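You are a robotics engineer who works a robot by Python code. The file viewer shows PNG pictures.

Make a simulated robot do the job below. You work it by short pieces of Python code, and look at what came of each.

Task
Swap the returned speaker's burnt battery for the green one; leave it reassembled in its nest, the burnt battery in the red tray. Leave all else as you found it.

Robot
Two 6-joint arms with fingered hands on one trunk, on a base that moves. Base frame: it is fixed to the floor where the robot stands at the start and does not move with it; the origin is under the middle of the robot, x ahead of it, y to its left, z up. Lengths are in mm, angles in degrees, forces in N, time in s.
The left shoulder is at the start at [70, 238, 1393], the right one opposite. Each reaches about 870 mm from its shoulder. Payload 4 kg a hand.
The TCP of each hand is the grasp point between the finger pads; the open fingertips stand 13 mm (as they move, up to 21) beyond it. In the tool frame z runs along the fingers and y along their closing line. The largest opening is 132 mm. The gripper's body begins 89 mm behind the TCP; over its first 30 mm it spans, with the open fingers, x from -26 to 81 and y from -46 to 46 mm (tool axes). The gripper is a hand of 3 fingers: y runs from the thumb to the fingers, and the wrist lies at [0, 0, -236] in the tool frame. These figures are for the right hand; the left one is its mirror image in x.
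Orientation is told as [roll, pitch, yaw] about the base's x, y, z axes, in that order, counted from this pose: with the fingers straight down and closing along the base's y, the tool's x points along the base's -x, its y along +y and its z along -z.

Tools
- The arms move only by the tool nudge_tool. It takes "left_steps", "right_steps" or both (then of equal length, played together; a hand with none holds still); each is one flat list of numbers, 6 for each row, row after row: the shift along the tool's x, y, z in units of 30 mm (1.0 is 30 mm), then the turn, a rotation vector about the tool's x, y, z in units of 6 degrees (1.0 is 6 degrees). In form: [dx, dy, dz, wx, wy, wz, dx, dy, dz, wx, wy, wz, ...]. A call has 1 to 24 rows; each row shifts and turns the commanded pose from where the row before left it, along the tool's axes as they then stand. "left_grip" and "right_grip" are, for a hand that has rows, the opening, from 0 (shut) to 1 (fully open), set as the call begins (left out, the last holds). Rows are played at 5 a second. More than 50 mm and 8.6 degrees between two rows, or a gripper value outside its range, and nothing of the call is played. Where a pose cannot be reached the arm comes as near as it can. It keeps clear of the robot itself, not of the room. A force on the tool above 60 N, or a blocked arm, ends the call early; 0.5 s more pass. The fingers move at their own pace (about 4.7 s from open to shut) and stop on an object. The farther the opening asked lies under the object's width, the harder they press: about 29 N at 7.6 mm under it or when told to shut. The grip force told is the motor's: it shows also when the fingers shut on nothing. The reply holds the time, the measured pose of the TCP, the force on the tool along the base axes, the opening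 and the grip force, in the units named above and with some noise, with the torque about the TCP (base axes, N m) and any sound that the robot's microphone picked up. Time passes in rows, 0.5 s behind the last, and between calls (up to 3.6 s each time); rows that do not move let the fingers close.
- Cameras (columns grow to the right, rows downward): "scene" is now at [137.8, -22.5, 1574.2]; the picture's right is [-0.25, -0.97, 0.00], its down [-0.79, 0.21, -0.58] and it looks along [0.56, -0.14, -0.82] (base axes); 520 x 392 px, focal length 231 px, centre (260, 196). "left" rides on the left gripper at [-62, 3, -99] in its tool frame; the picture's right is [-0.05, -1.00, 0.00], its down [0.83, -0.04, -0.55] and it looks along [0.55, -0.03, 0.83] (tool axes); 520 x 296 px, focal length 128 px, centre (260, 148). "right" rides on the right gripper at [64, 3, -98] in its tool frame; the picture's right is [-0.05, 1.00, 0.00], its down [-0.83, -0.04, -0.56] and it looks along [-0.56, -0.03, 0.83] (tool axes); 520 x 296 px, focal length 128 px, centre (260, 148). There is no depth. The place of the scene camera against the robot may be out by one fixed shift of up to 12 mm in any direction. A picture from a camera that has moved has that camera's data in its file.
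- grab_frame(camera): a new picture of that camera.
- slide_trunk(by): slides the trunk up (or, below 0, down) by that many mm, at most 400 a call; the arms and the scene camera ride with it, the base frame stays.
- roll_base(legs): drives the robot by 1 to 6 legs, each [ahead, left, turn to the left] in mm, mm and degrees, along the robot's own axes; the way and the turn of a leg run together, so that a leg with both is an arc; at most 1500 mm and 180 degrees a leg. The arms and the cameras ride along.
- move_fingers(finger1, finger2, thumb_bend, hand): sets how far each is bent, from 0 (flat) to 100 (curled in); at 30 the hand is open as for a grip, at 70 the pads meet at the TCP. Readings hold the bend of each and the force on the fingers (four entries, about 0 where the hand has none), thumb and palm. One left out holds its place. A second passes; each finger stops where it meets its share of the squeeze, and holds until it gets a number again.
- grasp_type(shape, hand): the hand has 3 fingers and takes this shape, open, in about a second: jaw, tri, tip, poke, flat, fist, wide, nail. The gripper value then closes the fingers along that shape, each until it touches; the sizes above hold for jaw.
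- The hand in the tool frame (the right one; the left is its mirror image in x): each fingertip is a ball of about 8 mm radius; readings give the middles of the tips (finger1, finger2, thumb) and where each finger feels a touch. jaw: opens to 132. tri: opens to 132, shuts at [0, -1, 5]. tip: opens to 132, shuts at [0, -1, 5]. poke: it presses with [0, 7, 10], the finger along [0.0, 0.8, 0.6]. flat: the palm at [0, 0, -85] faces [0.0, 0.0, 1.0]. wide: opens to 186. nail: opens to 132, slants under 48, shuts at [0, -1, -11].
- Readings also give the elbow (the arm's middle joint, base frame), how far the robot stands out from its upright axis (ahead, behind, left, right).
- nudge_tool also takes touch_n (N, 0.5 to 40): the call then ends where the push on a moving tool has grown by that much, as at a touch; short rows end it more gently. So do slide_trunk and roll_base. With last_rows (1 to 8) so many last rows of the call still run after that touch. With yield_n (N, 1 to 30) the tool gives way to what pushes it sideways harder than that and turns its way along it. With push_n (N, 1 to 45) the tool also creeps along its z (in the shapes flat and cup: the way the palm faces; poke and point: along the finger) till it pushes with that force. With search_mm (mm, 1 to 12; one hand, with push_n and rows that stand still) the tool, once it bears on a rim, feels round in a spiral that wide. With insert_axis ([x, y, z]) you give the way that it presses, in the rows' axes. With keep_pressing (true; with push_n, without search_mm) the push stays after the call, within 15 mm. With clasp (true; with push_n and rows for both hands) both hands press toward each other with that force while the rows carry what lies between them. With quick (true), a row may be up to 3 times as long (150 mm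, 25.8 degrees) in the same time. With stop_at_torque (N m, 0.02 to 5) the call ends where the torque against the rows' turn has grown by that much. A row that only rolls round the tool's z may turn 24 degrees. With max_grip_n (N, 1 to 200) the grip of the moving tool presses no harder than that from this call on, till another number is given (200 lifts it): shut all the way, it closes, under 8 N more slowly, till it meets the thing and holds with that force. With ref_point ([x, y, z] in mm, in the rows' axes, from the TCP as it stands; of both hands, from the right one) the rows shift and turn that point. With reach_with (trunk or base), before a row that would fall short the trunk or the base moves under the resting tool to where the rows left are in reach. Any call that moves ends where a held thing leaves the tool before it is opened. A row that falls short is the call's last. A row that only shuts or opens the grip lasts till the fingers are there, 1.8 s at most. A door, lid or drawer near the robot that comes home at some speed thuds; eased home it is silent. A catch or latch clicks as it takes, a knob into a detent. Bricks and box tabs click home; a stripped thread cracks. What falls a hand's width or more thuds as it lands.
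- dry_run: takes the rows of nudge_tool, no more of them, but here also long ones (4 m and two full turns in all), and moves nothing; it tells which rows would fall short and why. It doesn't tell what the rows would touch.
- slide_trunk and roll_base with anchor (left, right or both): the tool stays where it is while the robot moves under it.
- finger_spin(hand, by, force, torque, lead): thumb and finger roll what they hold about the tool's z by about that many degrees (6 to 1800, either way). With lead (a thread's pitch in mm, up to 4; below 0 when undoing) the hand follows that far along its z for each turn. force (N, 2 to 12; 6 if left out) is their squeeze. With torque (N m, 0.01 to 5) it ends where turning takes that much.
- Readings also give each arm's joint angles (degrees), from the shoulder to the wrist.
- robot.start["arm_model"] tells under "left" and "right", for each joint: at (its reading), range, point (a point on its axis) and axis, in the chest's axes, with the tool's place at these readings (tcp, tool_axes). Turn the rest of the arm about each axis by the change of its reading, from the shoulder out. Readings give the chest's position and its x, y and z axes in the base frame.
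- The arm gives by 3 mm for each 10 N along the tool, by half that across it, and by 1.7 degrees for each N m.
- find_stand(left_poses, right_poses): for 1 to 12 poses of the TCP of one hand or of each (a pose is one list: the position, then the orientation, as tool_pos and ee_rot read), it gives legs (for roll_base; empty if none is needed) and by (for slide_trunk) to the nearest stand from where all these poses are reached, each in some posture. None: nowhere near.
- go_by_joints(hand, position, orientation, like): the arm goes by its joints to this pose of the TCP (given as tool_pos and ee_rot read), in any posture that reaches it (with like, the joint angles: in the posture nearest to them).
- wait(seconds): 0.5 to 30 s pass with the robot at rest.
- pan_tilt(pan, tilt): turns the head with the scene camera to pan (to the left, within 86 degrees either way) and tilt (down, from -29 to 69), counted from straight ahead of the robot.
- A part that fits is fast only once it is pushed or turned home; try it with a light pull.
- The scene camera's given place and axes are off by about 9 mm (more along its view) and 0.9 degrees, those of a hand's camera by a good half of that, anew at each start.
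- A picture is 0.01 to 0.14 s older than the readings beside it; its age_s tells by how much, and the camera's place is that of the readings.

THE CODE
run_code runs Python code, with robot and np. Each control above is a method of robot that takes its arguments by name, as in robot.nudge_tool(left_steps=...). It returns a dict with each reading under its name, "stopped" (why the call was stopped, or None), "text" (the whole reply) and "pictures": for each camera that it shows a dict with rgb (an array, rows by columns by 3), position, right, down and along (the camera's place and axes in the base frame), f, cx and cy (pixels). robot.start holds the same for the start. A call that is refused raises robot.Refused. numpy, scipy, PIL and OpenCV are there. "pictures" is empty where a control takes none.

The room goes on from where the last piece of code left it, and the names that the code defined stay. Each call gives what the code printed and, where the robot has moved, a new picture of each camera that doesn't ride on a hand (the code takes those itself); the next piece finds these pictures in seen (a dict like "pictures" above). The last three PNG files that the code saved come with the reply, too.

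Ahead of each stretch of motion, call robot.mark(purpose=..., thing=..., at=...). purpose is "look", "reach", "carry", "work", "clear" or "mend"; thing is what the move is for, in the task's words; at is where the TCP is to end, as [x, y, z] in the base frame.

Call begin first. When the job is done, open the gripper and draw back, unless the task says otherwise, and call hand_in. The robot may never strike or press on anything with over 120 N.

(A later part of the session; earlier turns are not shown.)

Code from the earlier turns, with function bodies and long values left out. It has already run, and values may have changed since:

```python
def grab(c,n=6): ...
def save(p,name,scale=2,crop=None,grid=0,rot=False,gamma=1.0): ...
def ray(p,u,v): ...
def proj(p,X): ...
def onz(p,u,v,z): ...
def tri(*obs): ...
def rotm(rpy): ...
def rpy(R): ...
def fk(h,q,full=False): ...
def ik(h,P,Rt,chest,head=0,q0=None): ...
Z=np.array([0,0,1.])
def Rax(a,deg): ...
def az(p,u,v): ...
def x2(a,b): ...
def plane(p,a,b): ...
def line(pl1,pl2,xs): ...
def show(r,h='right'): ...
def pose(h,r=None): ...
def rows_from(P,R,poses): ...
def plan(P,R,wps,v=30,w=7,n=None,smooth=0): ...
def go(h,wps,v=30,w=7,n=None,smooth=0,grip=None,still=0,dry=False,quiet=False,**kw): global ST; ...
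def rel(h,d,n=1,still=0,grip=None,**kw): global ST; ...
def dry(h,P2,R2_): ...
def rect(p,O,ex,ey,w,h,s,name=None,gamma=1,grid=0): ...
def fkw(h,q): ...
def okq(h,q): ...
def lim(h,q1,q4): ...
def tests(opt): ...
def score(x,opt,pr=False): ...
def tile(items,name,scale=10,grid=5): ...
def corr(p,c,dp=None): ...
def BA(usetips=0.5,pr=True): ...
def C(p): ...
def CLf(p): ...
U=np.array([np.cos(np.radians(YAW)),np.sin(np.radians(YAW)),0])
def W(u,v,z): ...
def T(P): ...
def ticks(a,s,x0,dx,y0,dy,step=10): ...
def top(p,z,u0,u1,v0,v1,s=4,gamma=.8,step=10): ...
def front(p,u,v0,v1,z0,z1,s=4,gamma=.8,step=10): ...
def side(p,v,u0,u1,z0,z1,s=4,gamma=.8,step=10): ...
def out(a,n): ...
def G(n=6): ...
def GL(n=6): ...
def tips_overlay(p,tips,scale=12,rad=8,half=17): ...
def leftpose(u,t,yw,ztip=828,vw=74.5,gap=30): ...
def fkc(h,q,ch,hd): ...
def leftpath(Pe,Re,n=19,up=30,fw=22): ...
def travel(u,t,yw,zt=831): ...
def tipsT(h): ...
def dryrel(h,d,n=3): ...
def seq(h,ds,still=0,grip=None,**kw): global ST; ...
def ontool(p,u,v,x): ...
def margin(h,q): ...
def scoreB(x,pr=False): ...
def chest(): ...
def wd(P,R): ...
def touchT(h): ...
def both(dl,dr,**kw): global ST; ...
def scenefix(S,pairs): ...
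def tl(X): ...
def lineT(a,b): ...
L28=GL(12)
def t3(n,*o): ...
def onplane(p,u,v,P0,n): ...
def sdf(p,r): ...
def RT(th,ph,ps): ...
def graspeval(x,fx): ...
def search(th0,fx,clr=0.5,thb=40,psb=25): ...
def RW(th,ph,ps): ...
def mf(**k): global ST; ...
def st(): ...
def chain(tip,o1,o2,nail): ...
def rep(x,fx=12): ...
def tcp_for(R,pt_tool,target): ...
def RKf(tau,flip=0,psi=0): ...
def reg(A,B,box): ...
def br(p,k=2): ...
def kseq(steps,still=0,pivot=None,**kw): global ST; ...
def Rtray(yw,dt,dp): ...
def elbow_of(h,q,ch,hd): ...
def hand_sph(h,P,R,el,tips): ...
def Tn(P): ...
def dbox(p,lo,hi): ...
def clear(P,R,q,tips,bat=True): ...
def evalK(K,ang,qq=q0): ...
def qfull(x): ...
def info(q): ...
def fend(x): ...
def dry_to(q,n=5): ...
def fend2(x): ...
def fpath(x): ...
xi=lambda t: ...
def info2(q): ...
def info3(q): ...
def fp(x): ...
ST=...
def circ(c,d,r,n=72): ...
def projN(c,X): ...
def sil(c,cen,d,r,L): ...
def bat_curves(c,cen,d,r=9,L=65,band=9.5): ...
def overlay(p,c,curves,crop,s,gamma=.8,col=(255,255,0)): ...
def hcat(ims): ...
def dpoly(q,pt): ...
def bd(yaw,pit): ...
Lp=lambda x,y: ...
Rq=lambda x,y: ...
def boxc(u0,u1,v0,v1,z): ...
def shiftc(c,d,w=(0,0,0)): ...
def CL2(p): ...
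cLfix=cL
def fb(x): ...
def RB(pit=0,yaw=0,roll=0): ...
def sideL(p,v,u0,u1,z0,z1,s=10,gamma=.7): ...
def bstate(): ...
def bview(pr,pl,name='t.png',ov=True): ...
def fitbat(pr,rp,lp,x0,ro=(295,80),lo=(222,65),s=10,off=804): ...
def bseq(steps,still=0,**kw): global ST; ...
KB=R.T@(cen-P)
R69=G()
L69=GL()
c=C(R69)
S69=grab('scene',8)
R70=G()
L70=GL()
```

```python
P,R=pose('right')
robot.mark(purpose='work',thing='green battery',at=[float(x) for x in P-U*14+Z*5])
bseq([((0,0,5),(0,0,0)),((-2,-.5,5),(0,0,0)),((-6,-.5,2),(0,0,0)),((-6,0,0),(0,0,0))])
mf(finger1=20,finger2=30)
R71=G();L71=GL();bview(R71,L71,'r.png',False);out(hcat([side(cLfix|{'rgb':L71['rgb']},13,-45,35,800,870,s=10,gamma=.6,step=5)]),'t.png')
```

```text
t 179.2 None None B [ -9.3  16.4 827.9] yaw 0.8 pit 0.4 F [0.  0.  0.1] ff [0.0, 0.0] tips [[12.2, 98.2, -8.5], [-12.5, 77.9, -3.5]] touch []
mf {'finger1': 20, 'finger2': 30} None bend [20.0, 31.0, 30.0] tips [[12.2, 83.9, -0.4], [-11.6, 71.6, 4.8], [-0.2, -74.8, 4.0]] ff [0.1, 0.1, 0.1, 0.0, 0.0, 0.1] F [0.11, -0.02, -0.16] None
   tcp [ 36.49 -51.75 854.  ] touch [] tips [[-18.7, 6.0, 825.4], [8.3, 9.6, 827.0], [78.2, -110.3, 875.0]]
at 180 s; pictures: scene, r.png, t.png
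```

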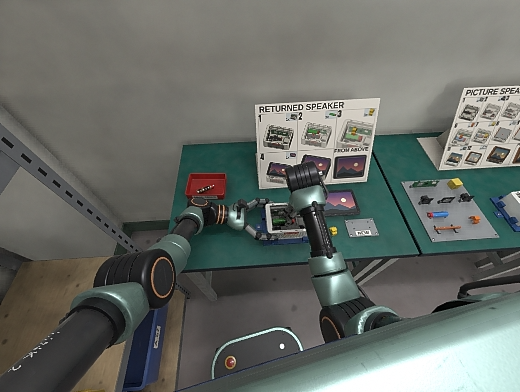

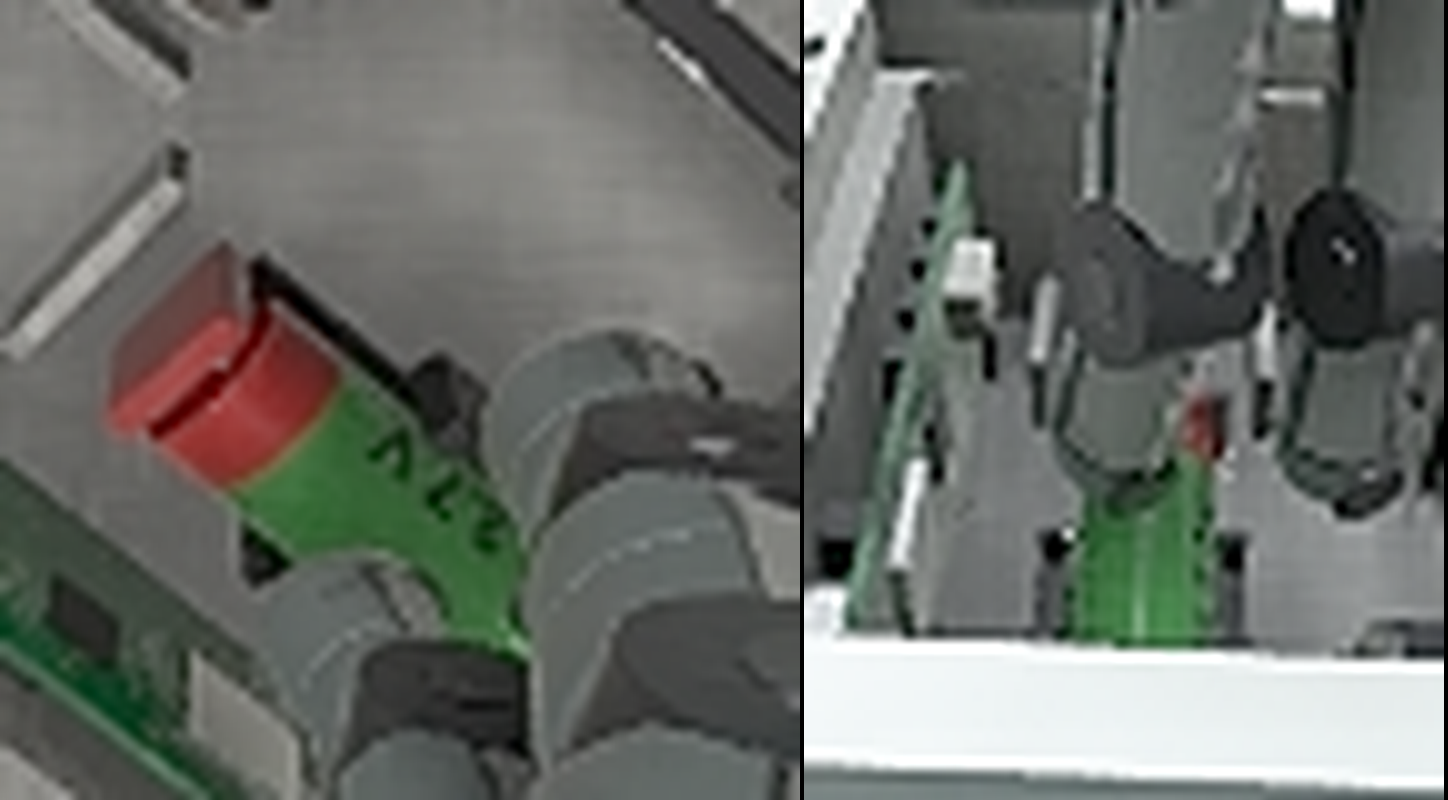

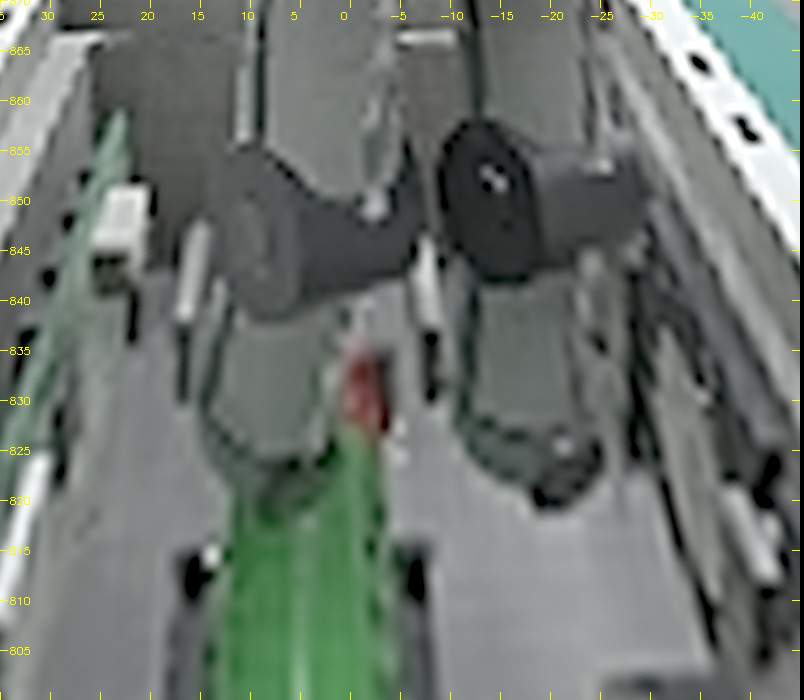

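```python
bseq([((-2.3,3.5,0),(0,0,0))]+[((0,0,-1.5),(0,0,0))]*6,still=2,touch_n=5)
print(tipsT('right')[:2],ST['right_bend'])
L72=GL();out(hcat([side(cLfix|{'rgb':L72['rgb']},14,-45,35,800,870,s=10,gamma=.6,step=5)]),'t.png')
```

```text
t 181.9 stopped in row 6 (right hand): the force on the tool changed by as much as was asked; the commanded pose now lies on the row's line, as far along as the tool got snap B [ -9.7  18.5 825.9] yaw 0.9 pit 0.5 F [-0.6 -0.6  1.7] ff [0.1, 1.2] tips [[12.2, 83.9, -0.4], [-11.8, 75.5, 5.0]] touch [None, array([  3.75,  18.78, 816.08])]
[[-19.44   8.11 823.71]
 [  5.64  14.96 823.84]] [20.0, 29.0, 29.0]
at 182 s; pictures: scene, t.png
```

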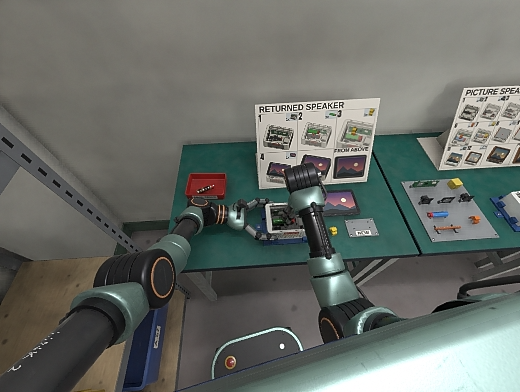

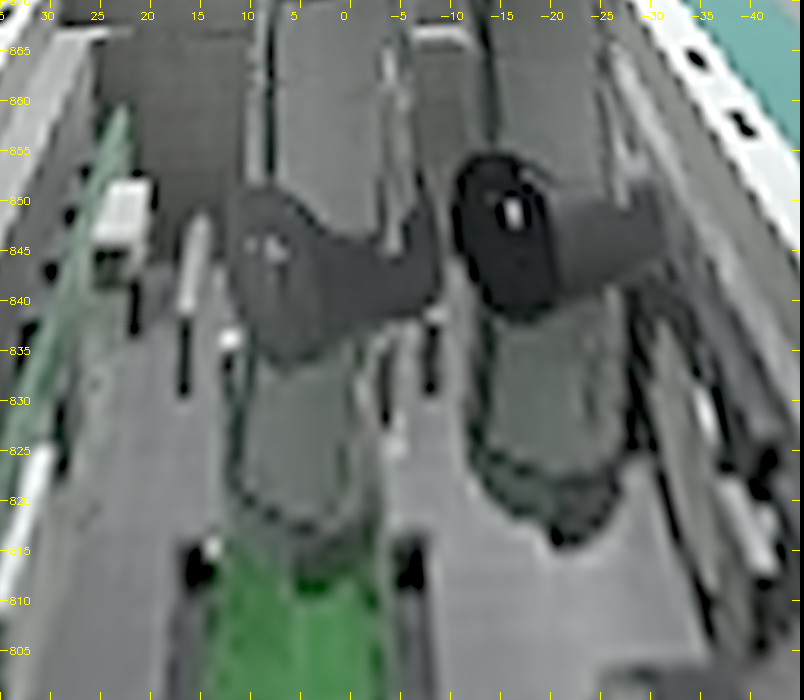

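```python
P,R=pose('right')
robot.mark(purpose='work',thing='green battery',at=[float(x) for x in tcp_for(R,KB,W(5.6,-2,808))])
c=T(P+R@KB);dl=np.array([5.6,-2,826])-c
bseq([((1,-1,4),(0,0,0)),((dl[0]/2-.5,dl[1]/2+.5,0),(0,0,0)),((dl[0]/2-.5,dl[1]/2+.5,dl[2]-3),(0,0,0))])
mf(finger1=5,finger2=32)
R73=G();L73=GL();bview(R73,L73,'r.png',False);out(hcat([side(cLfix|{'rgb':L73['rgb']},-5,-35,45,800,870,s=10,gamma=.6,step=5)]),'t.png')
```

```text
t 183.0 None None B [  4.3  -2.1 826.2] yaw 0.8 pit 0.5 F [ 0.5 -0.1  0.2] ff [0.0, 0.1] tips [[12.2, 83.9, -0.4], [-12.0, 73.5, 4.9]] touch []
mf {'finger1': 5, 'finger2': 32} None bend [6.0, 32.0, 26.0] tips [[11.9, 98.6, -9.4], [-12.3, 71.1, 4.8], [-0.2, -74.8, 4.0]] ff [0.0, 0.0, 0.0, 0.1, 0.1, 0.1] F [-0.03, -0.23, -0.18] None
   tcp [ 49.89 -70.13 852.3 ] touch [] tips [[-15.6, 0.9, 827.5], [22.4, -8.8, 825.7], [91.7, -128.7, 873.2]]
at 184 s; pictures: scene, r.png, t.png
```

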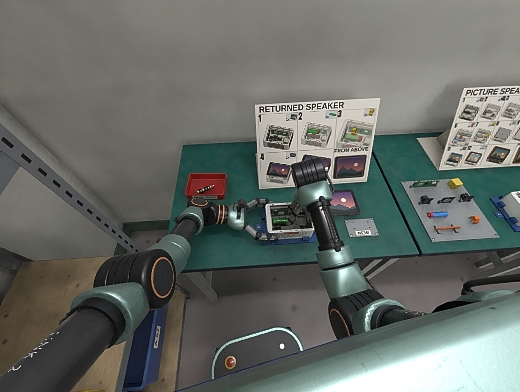

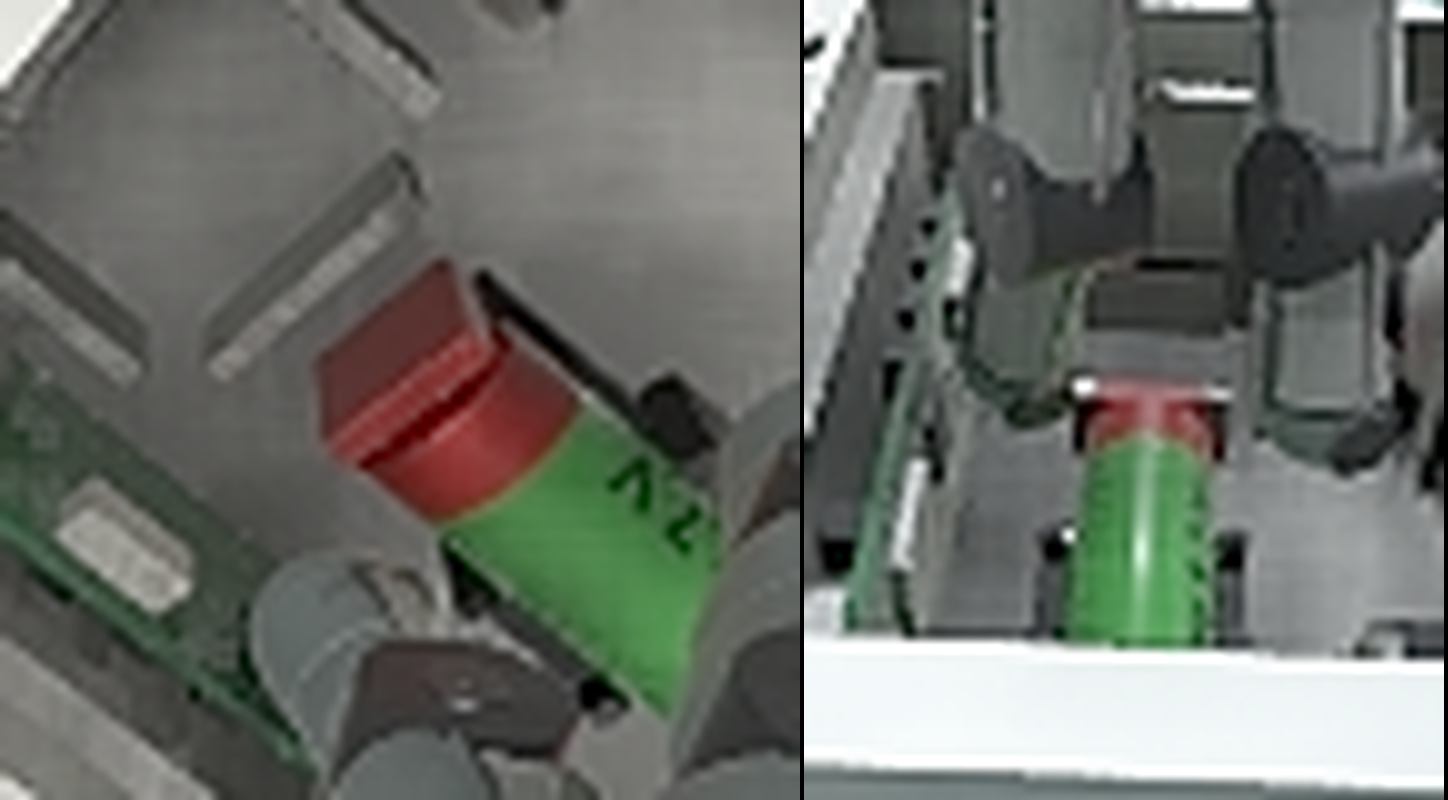

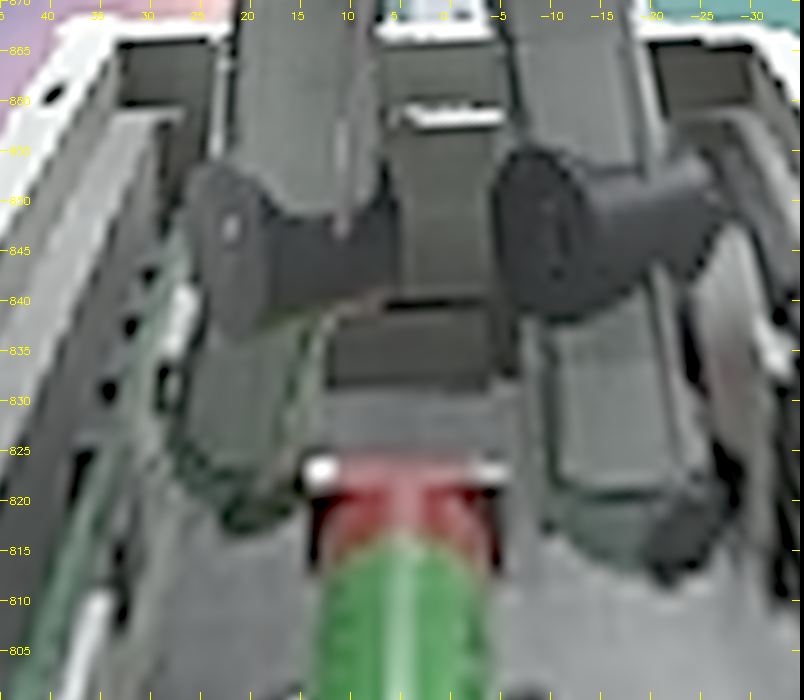

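```python
bseq([((1.8,0,-3),(0,0,0))]+[((0,0,-4),(0,0,0))]*4,still=1,touch_n=2.5)
print(tipsT('right')[:2])
if not ST['stopped']:
    mf(finger1=18,finger2=28);bstate()
R74=G();L74=GL();bview(R74,L74,'r.png',False)
```

```text
t 185.2 None None B [  6.4  -2.8 808.3] yaw 1.0 pit 0.4 F [-0.7 -0.2  0.4] ff [0.9, 0.1] tips [[12.4, 98.7, -10.1], [-11.9, 70.5, 5.0]] touch [array([ -9.41,   4.93, 809.51]), None]
[[-14.27   0.05 810.43]
 [ 24.5  -10.12 807.83]]
mf {'finger1': 18, 'finger2': 28} None bend [10.0, 29.0, 22.0] tips [[12.2, 94.2, -4.9], [-11.3, 75.0, 6.4], [-0.2, -74.8, 4.0]] ff [6.0, 5.2, 0.0, 0.0, 0.0, 0.0] F [-1.41, 0.25, 0.27] None
   tcp [ 52.47 -70.64 834.6 ] touch [array([ -3.21,  -3.99, 808.21]), array([ 14.55,  -3.91, 805.86]), None] tips [[-9.6, -4.1, 807.0], [22.5, -7.2, 805.1], [94.3, -129.2, 855.5]]
t 186.3 None None B [  6.9  -2.6 808.3] yaw 0.7 pit 0.3 F [-1.4  0.1  0.3] ff [6.0, 5.2] tips [[12.2, 94.2, -4.9], [-11.3, 75.0, 6.4]] touch [array([ -3.21,  -3.99, 808.21]), array([ 14.55,  -3.91, 805.86])]
at 186 s; pictures: scene, r.png
```

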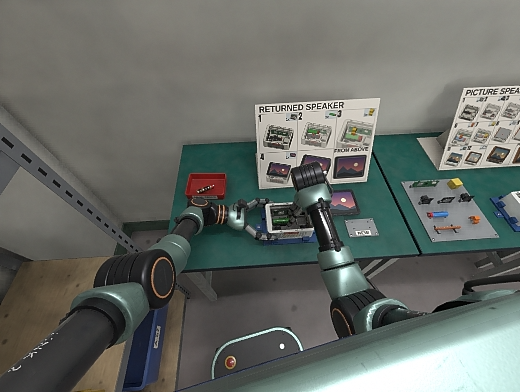

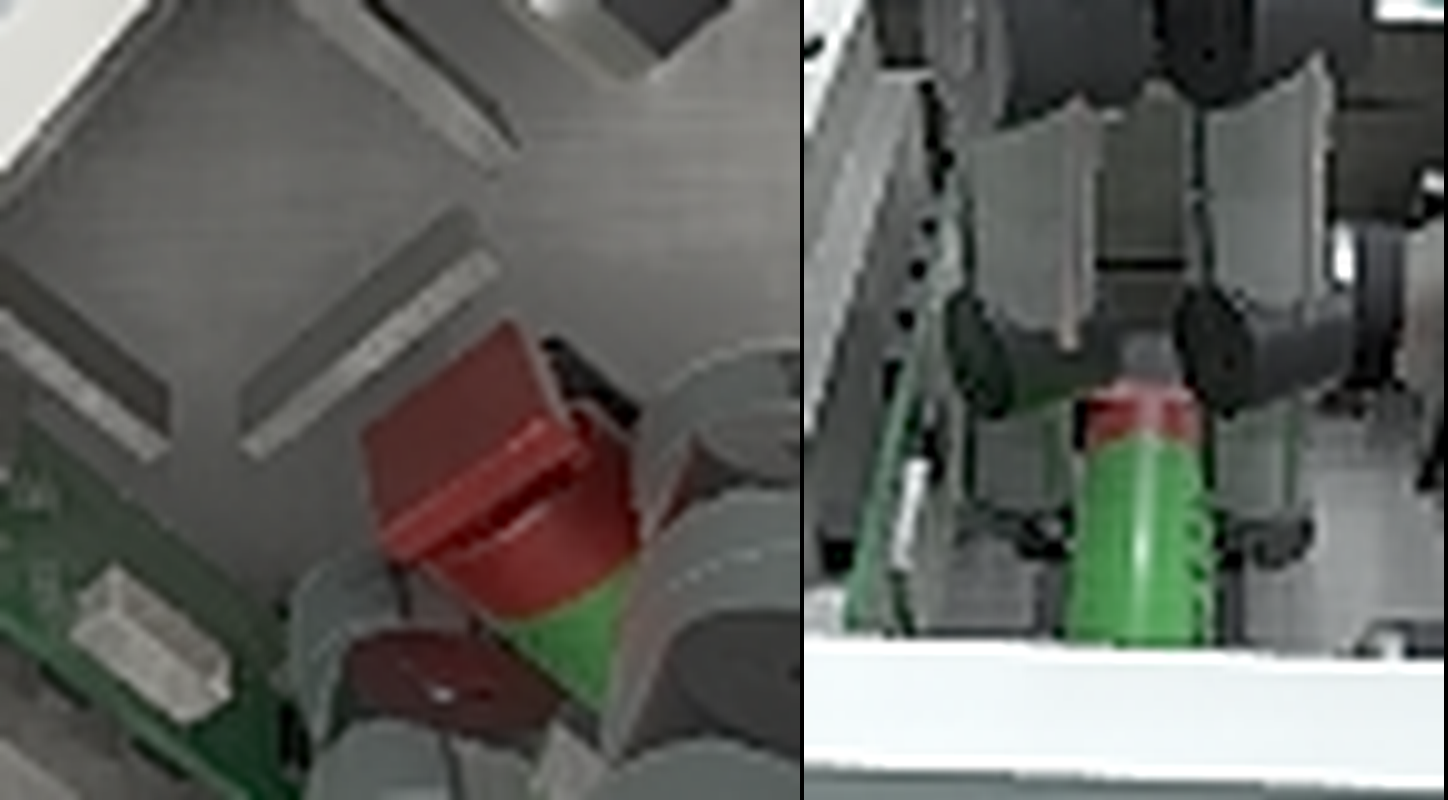

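```python
bseq([((0,0,.7),(0,0,0))]*3,still=3)
R75=G();L75=GL();bview(R75,L75,'r.png',False);tile([(L74,(235,90,280,135),12),(L75,(235,90,280,135),12)],'t.png')
```

```text
t 187.6 None None B [  6.9  -2.2 807.7] yaw 0.8 pit 0.1 F [ 0.1 -1.3 -1.2] ff [6.2, 5.9] tips [[12.2, 94.2, -4.9], [-12.2, 75.2, 5.1]] touch [array([ -3.07,  -3.32, 806.66]), array([ 14.29,  -3.92, 806.7 ])]
at 188 s; pictures: scene, r.png, t.png
```

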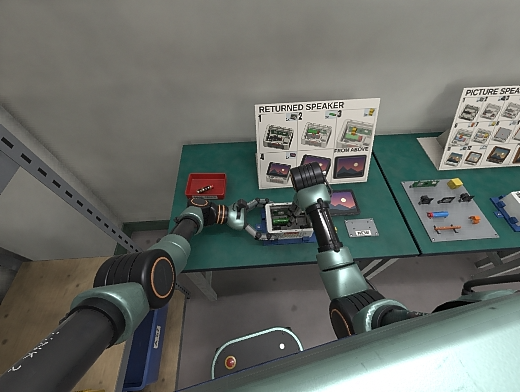

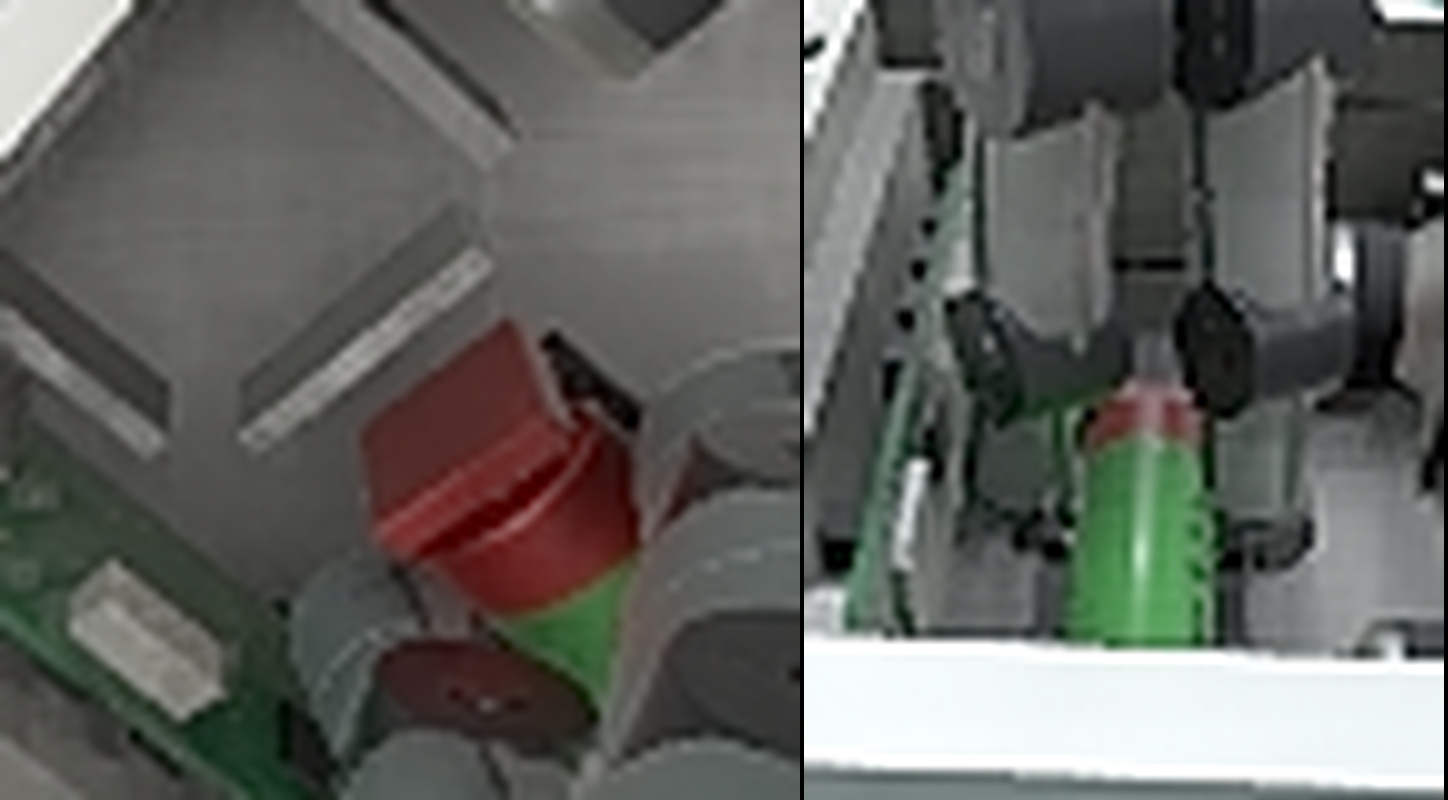

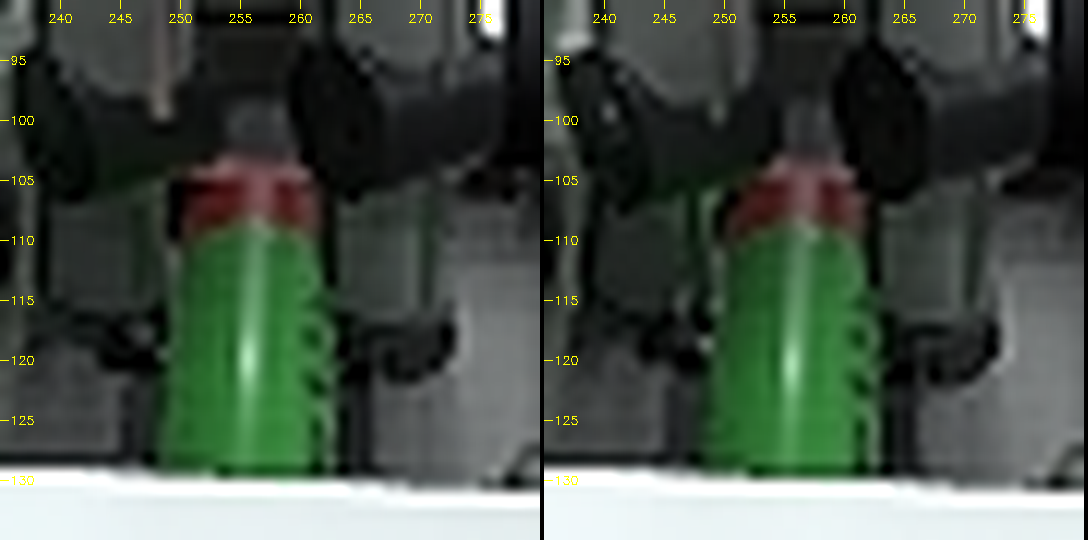

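```python
bseq([((0,0,.75),(0,0,0))]*2,still=3)
L76=GL();tile([(L74,(235,90,280,135),12),(L76,(235,90,280,135),12)],'t.png')
```

```text
t 188.7 None pop B [  7.4  -3.2 810.7] yaw 0.7 pit 0.2 F [ 0.  -0.4 -0.3] ff [7.3, 7.7] tips [[12.3, 92.7, -5.8], [-12.2, 75.2, 5.1]] touch [array([ -3.11,  -3.74, 810.92]), array([ 14.19,  -3.29, 809.01])]
at 189 s; pictures: scene, t.png
```

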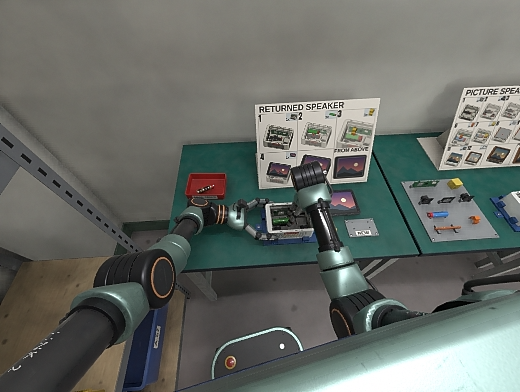

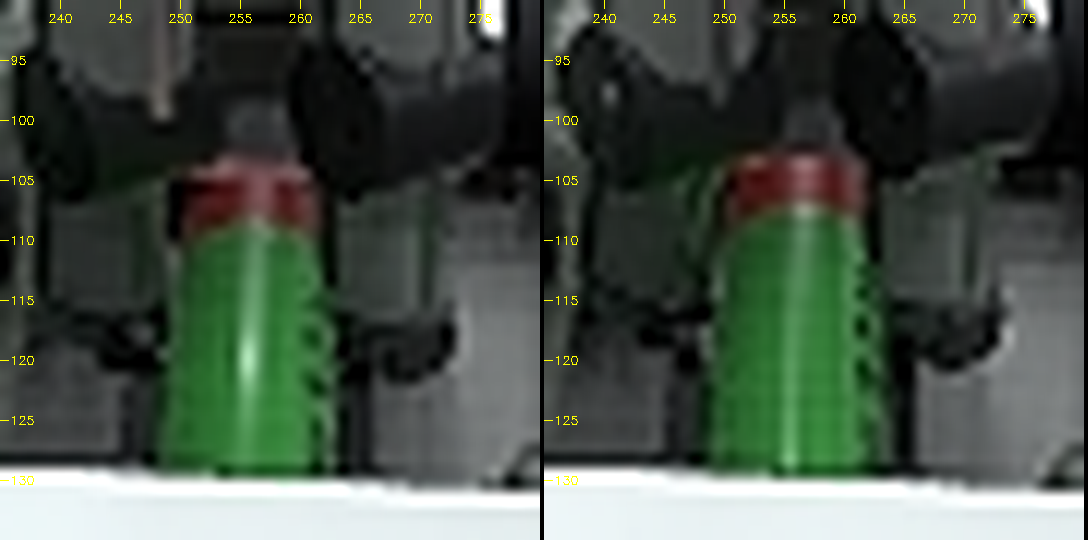

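```python
P,R=pose('right');robot.mark(purpose='work',thing='green battery',at=[float(x) for x in P-Z*4])
bseq([((-.1,.2,3),(0,0,0))]*3,still=2)
R77=G();L77=GL();bview(R77,L77,'r.png',False)
```

```text
t 189.8 None None B [  5.   -1.2 819.7] yaw 0.6 pit 0.5 F [-0.1  0.3 -0.7] ff [7.2, 7.2] tips [[12.1, 93.2, -4.6], [-12.0, 73.7, 5.3]] touch [array([ -3.81,  -3.92, 819.92]), array([ 12.93,  -3.79, 818.23])]
at 190 s; pictures: scene, r.png
```

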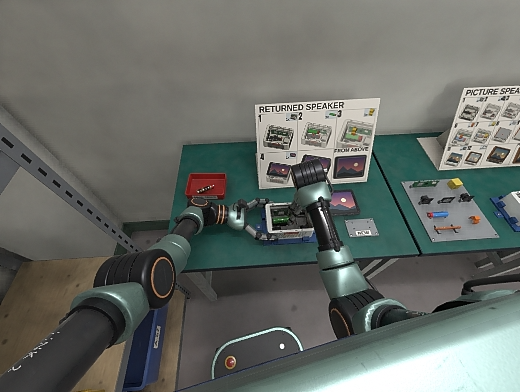

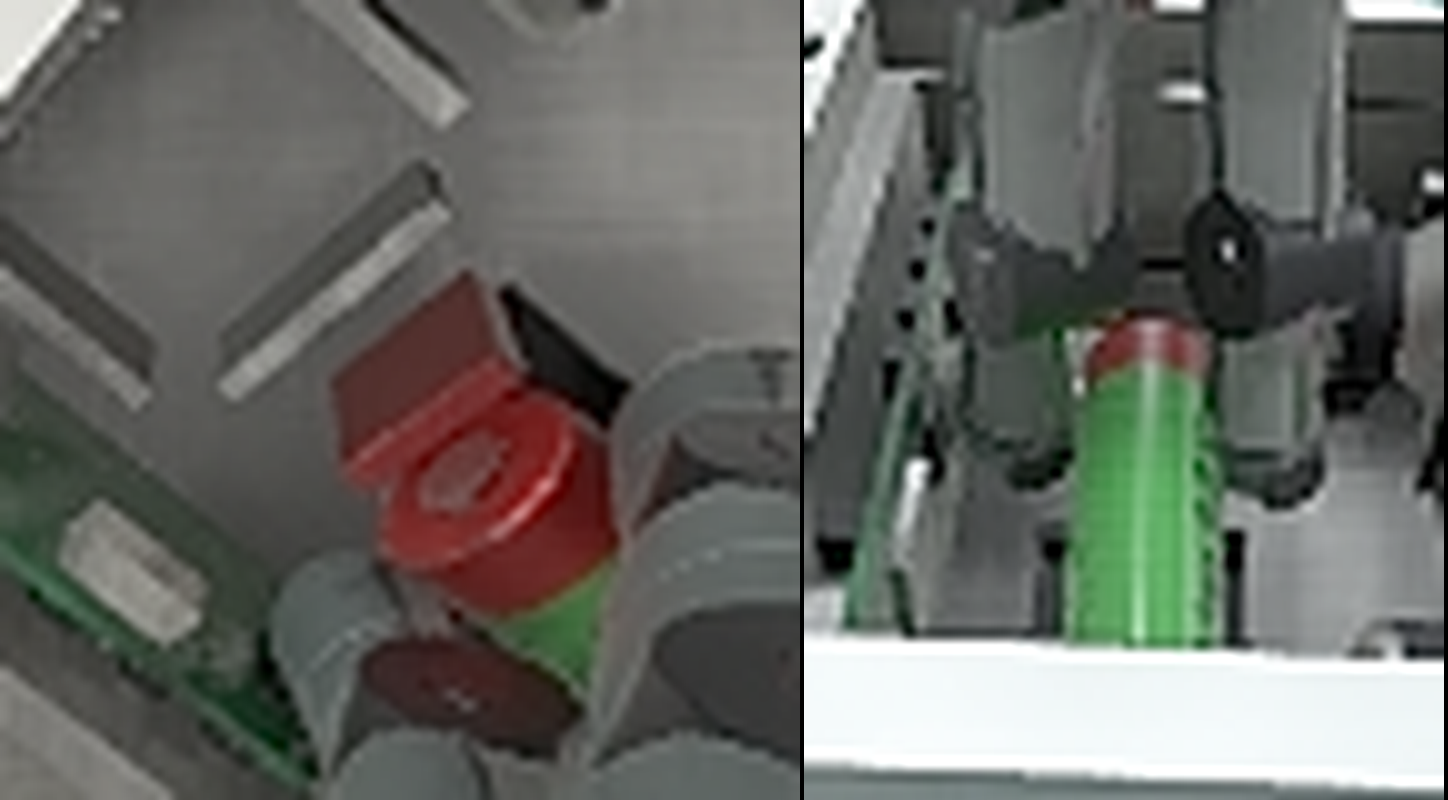

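```python
bseq([((.3,-.3,-3),(0,0,0))]*3+[((0,0,-1.5),(0,0,0))]*6,still=2,touch_n=6)
R78=G();L78=GL();bview(R78,L78,'r.png',False);tile([(L74,(235,90,280,135),12),(L78,(235,90,280,135),12)],'t.png')
```

```text
t 192.3 stopped in row 10 (right hand): the force on the tool changed by as much as was asked; the commanded pose now lies on the row's line, as far along as the tool got snap B [  7.2  -2.9 806.7] yaw 0.8 pit 0.9 F [ 1.2 -1.1  0.7] ff [7.0, 7.9] tips [[12.2, 94.6, -5.6], [-12.2, 74.1, 3.9]] touch [array([ -3.57,  -4.92, 807.31]), array([ 14.73,  -6.11, 807.33])]
at 192 s; pictures: scene, r.png, t.png
```

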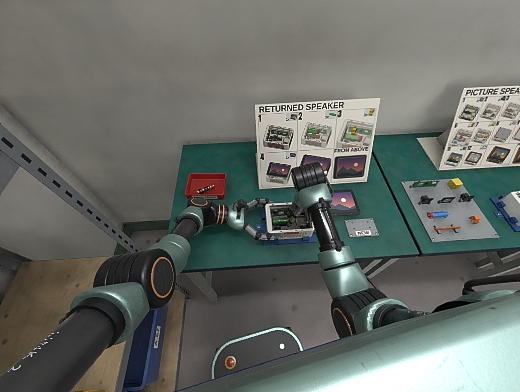

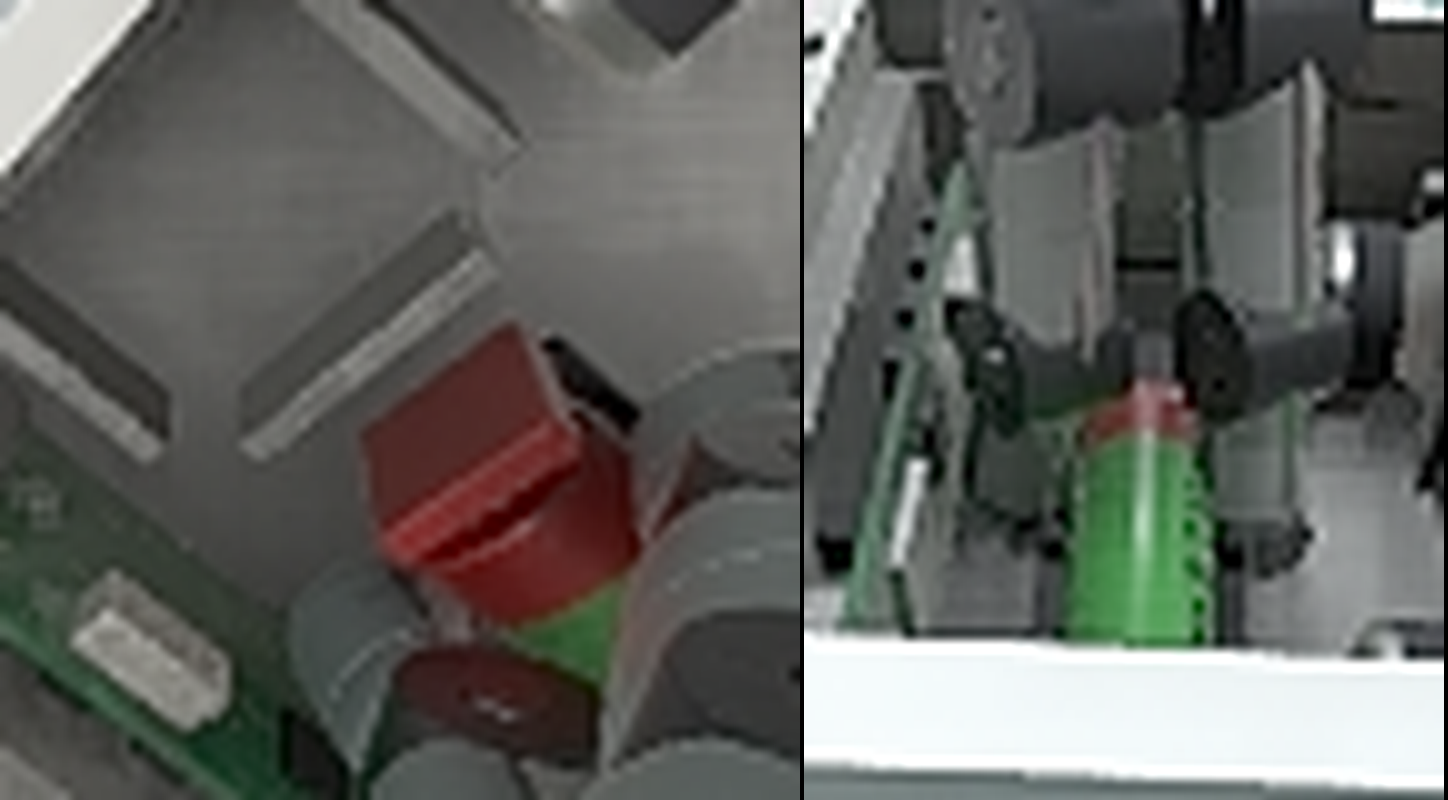

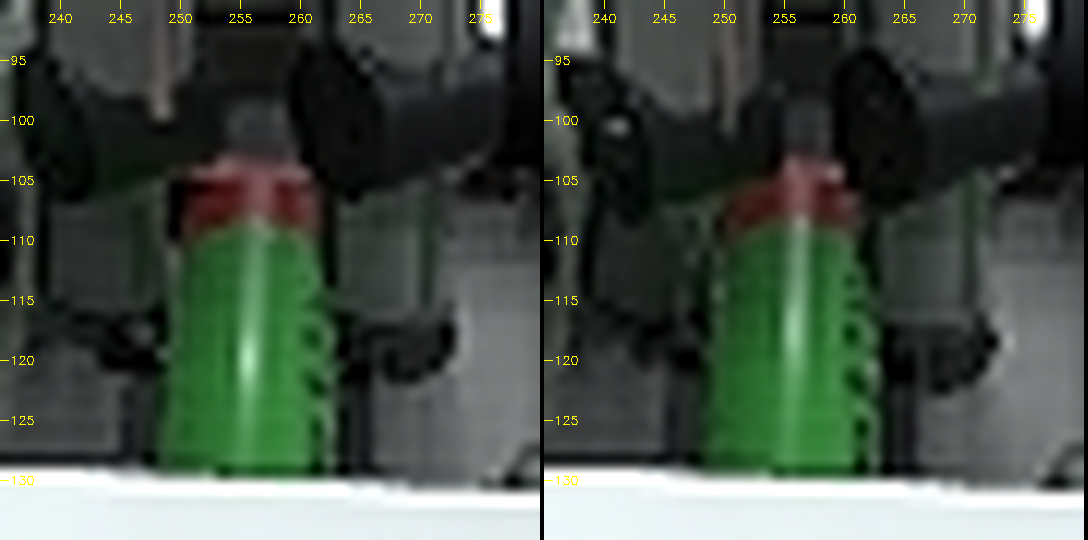

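```python
import linecache
ks=sorted([k for k in linecache.cache if k.startswith('code')],key=lambda k:int(k[4:]))
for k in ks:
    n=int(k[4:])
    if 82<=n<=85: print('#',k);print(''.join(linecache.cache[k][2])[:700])
tile([(globals()[n],(235,85,280,135),6) for n in ('L42','L43','L44','L45','L46')],'t.png',grid=10)
tile([(globals()[n],(235,85,280,135),6) for n in ('L47','L48','L49','L50','L51')],'r.png',grid=10)
```

```text
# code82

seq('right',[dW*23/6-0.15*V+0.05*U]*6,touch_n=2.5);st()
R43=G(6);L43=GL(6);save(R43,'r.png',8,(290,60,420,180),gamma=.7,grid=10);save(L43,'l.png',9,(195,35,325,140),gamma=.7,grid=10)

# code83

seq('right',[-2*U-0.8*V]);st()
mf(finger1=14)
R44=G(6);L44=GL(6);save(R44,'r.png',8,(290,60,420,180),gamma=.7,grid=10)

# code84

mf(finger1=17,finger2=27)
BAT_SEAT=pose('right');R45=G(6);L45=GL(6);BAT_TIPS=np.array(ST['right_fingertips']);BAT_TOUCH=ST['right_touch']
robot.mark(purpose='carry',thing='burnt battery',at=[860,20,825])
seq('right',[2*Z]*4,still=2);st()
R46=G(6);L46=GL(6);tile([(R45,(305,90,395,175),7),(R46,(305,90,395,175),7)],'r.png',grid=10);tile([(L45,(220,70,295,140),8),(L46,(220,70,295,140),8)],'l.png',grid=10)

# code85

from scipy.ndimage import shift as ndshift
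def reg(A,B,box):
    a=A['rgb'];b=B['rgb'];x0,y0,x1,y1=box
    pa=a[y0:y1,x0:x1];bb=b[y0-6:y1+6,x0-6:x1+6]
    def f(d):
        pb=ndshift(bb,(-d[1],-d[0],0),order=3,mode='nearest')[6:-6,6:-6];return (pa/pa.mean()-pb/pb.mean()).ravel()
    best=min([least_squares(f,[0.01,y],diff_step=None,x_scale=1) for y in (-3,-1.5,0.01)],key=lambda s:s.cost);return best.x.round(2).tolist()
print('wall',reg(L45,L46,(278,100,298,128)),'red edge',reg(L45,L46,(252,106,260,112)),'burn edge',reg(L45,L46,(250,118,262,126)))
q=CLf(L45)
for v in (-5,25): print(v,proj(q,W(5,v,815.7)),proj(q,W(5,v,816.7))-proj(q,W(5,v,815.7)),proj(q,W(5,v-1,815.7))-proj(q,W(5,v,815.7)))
at 192 s; pictures: t.png, r.png
```

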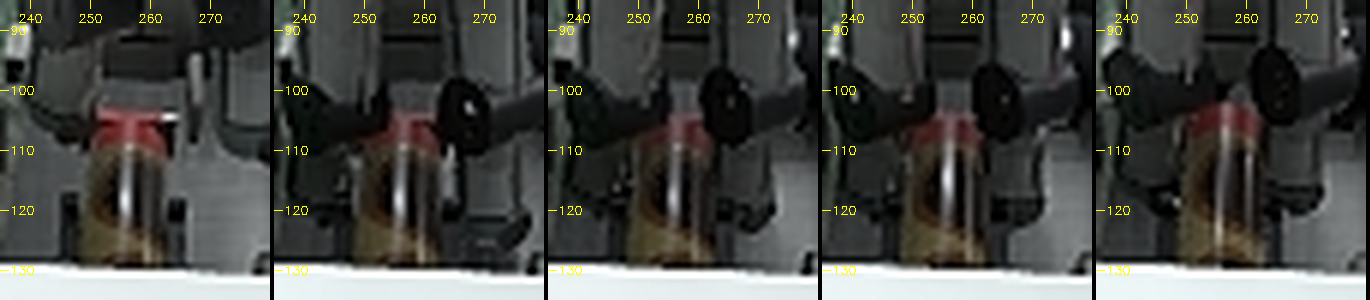

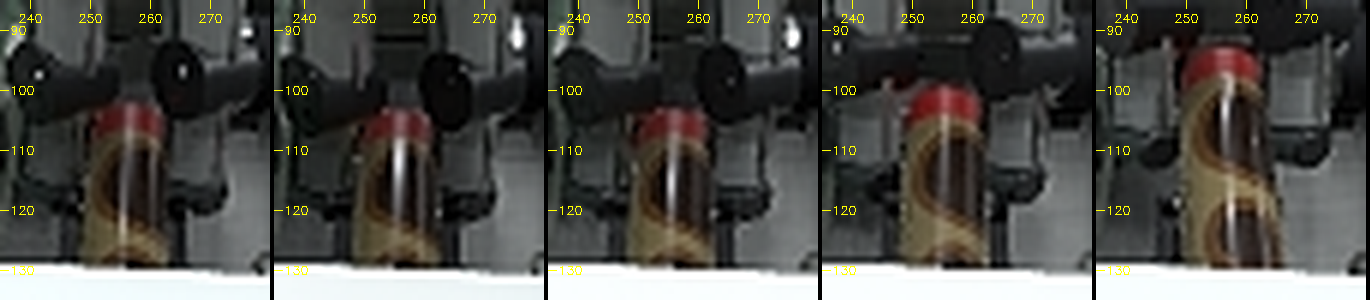

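```python
bseq([((.3,-.3,.7),(0,0,0))]+[((0,0,.7),(0,0,0))],still=3)
L79=GL();print(reg(L78,L79,(252,106,260,112)),reg(L78,L79,(258,112,264,128)),ST['right_torque'])
```

```text
t 193.3 None None B [  7.6  -3.3 806.9] yaw 0.8 pit 0.6 F [ 0.8 -0.1 -1.5] ff [7.6, 7.7] tips [[11.8, 94.3, -5.4], [-12.5, 75.2, 3.4]] touch [array([ -2.96,  -4.04, 806.88]), array([ 14.46,  -6.83, 806.46])]
[-0.01, 0.0] [-0.01, -0.01] [-0.11, -0.04, -0.05]
at 193 s; pictures: scene
```

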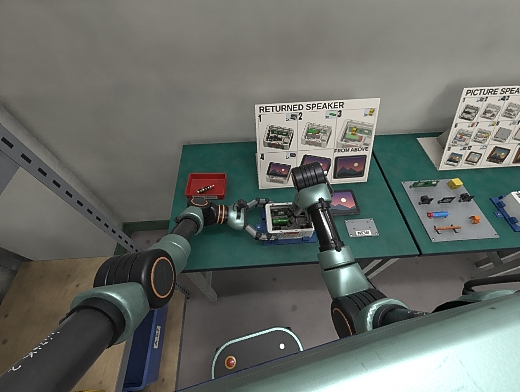

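```python
robot.mark(purpose='clear',thing='green battery',at=[float(x) for x in pose('right')[0]+Z*55])
bseq([((0,0,-1.2),(0,0,0))])
mf(finger1=13,finger2=32)
L80=GL();print(reg(L78,L80,(252,106,260,112)),reg(L78,L80,(257,112,262,128)))
```

```text
t 193.7 None None B [  7.6  -3.3 806.8] yaw 0.8 pit 0.7 F [ 0.2 -1.   1.2] ff [7.6, 7.8] tips [[11.8, 94.3, -5.4], [-12.5, 75.2, 3.4]] touch [array([ -2.65,  -4.21, 806.78]), array([ 14.5 ,  -6.03, 807.6 ])]
mf {'finger1': 13, 'finger2': 32} None bend [11.0, 32.0, 26.0] tips [[11.4, 92.2, -3.0], [-13.3, 70.6, 5.1], [-0.2, -74.8, 4.0]] ff [5.6, 2.8, 0.0, 0.1, 0.0, 0.0] F [-2.31, 0.8, 0.8] None
   tcp [ 52.16 -71.48 832.7 ] touch [array([ -2.09,  -7.17, 809.17]), array([ 15.1 , -10.53, 808.35]), None] tips [[-8.4, -6.4, 805.4], [25.2, -9.8, 807.0], [94.5, -130.0, 852.4]]
[0.07, 0.19] [-0.12, -0.06]
at 195 s; pictures: scene
```

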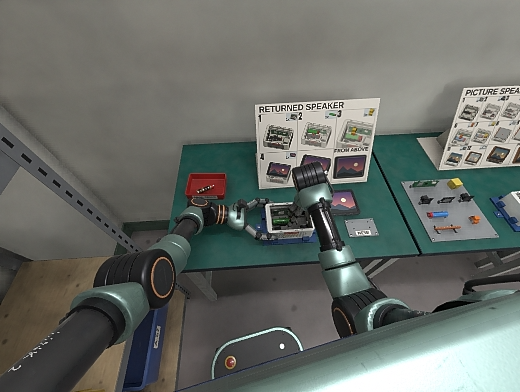

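```python
mf(finger1=5)
L81=GL();R81=G();print(reg(L78,L81,(252,106,260,112)),reg(L78,L81,(257,112,262,128)));bview(R81,L81,'r.png',False)
```

```text
mf {'finger1': 5} None bend [11.0, 32.0, 24.0] tips [[11.4, 92.2, -3.0], [-11.6, 70.2, 5.6], [-0.2, -74.8, 4.0]] ff [5.1, 0.7, 0.0, 0.0, 0.0, 0.0] F [-1.76, 0.62, 0.68] None
   tcp [ 51.21 -68.47 833.3 ] touch [array([ -3.81,  -5.71, 810.41]), array([ 14.1 ,  -7.24, 809.76]), None] tips [[-9.2, -3.2, 806.2], [23.4, -8.1, 807.3], [93.5, -127.1, 852.9]]
[0.15, 0.35] [-0.12, -0.04]
at 196 s; pictures: scene, r.png
```

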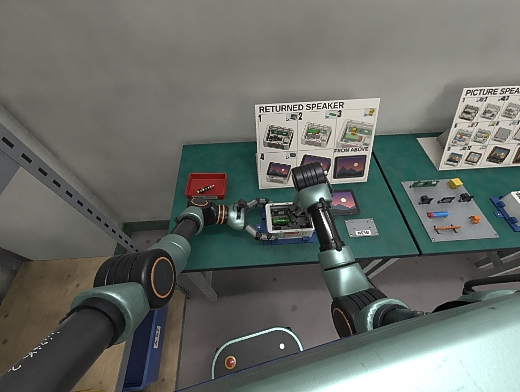

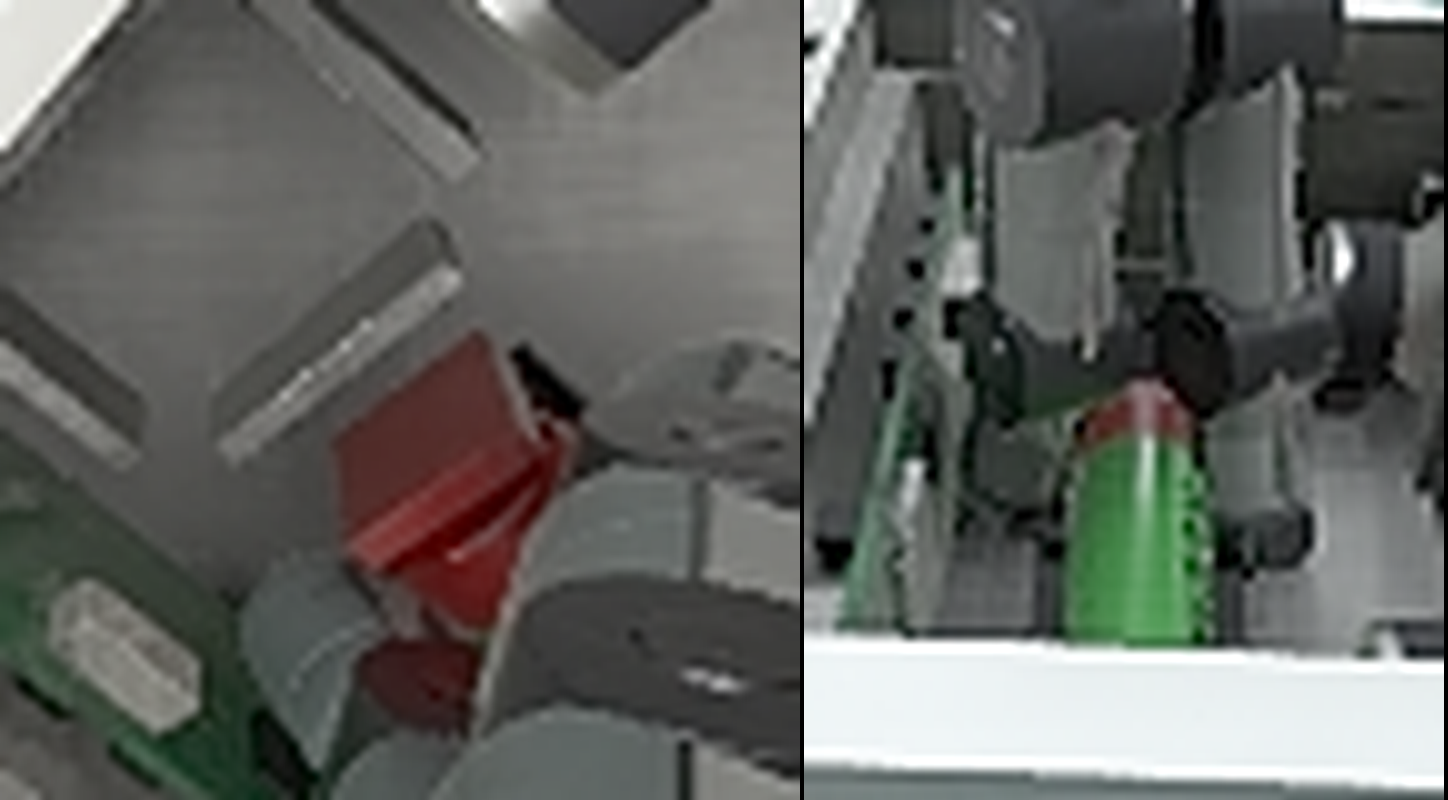

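```python
bseq([((-.8,-1,0),(0,0,0))]*2,still=3)
print(ST['right_bend'],tipsT('right')[:2])
L82=GL();R82=G();print(reg(L78,L82,(252,106,260,112)),reg(L78,L82,(257,112,262,128)));bview(R82,L82,'r.png',False);tile([(R78,(290,80,470,250),4),(R82,(290,80,470,250),4)],'t.png',grid=20)
```

```text
t 197.4 stopped in row 2 (right hand): the held thing left the tool; the commanded pose is now the measured one None B [  6.9  -4.9 807.3] yaw 0.8 pit 0.8 F [-0.7 -0.2  0.6] ff [0.0, 0.0] tips [[12.3, 100.8, -9.2], [-11.8, 70.0, 4.9]] touch []
[3.0, 32.0, 20.0] [[-14.53  -0.53 807.85]
 [ 25.2  -12.73 807.01]]
[0.0, 0.03] [-0.03, -0.01]
at 197 s; pictures: scene, r.png, t.png
```

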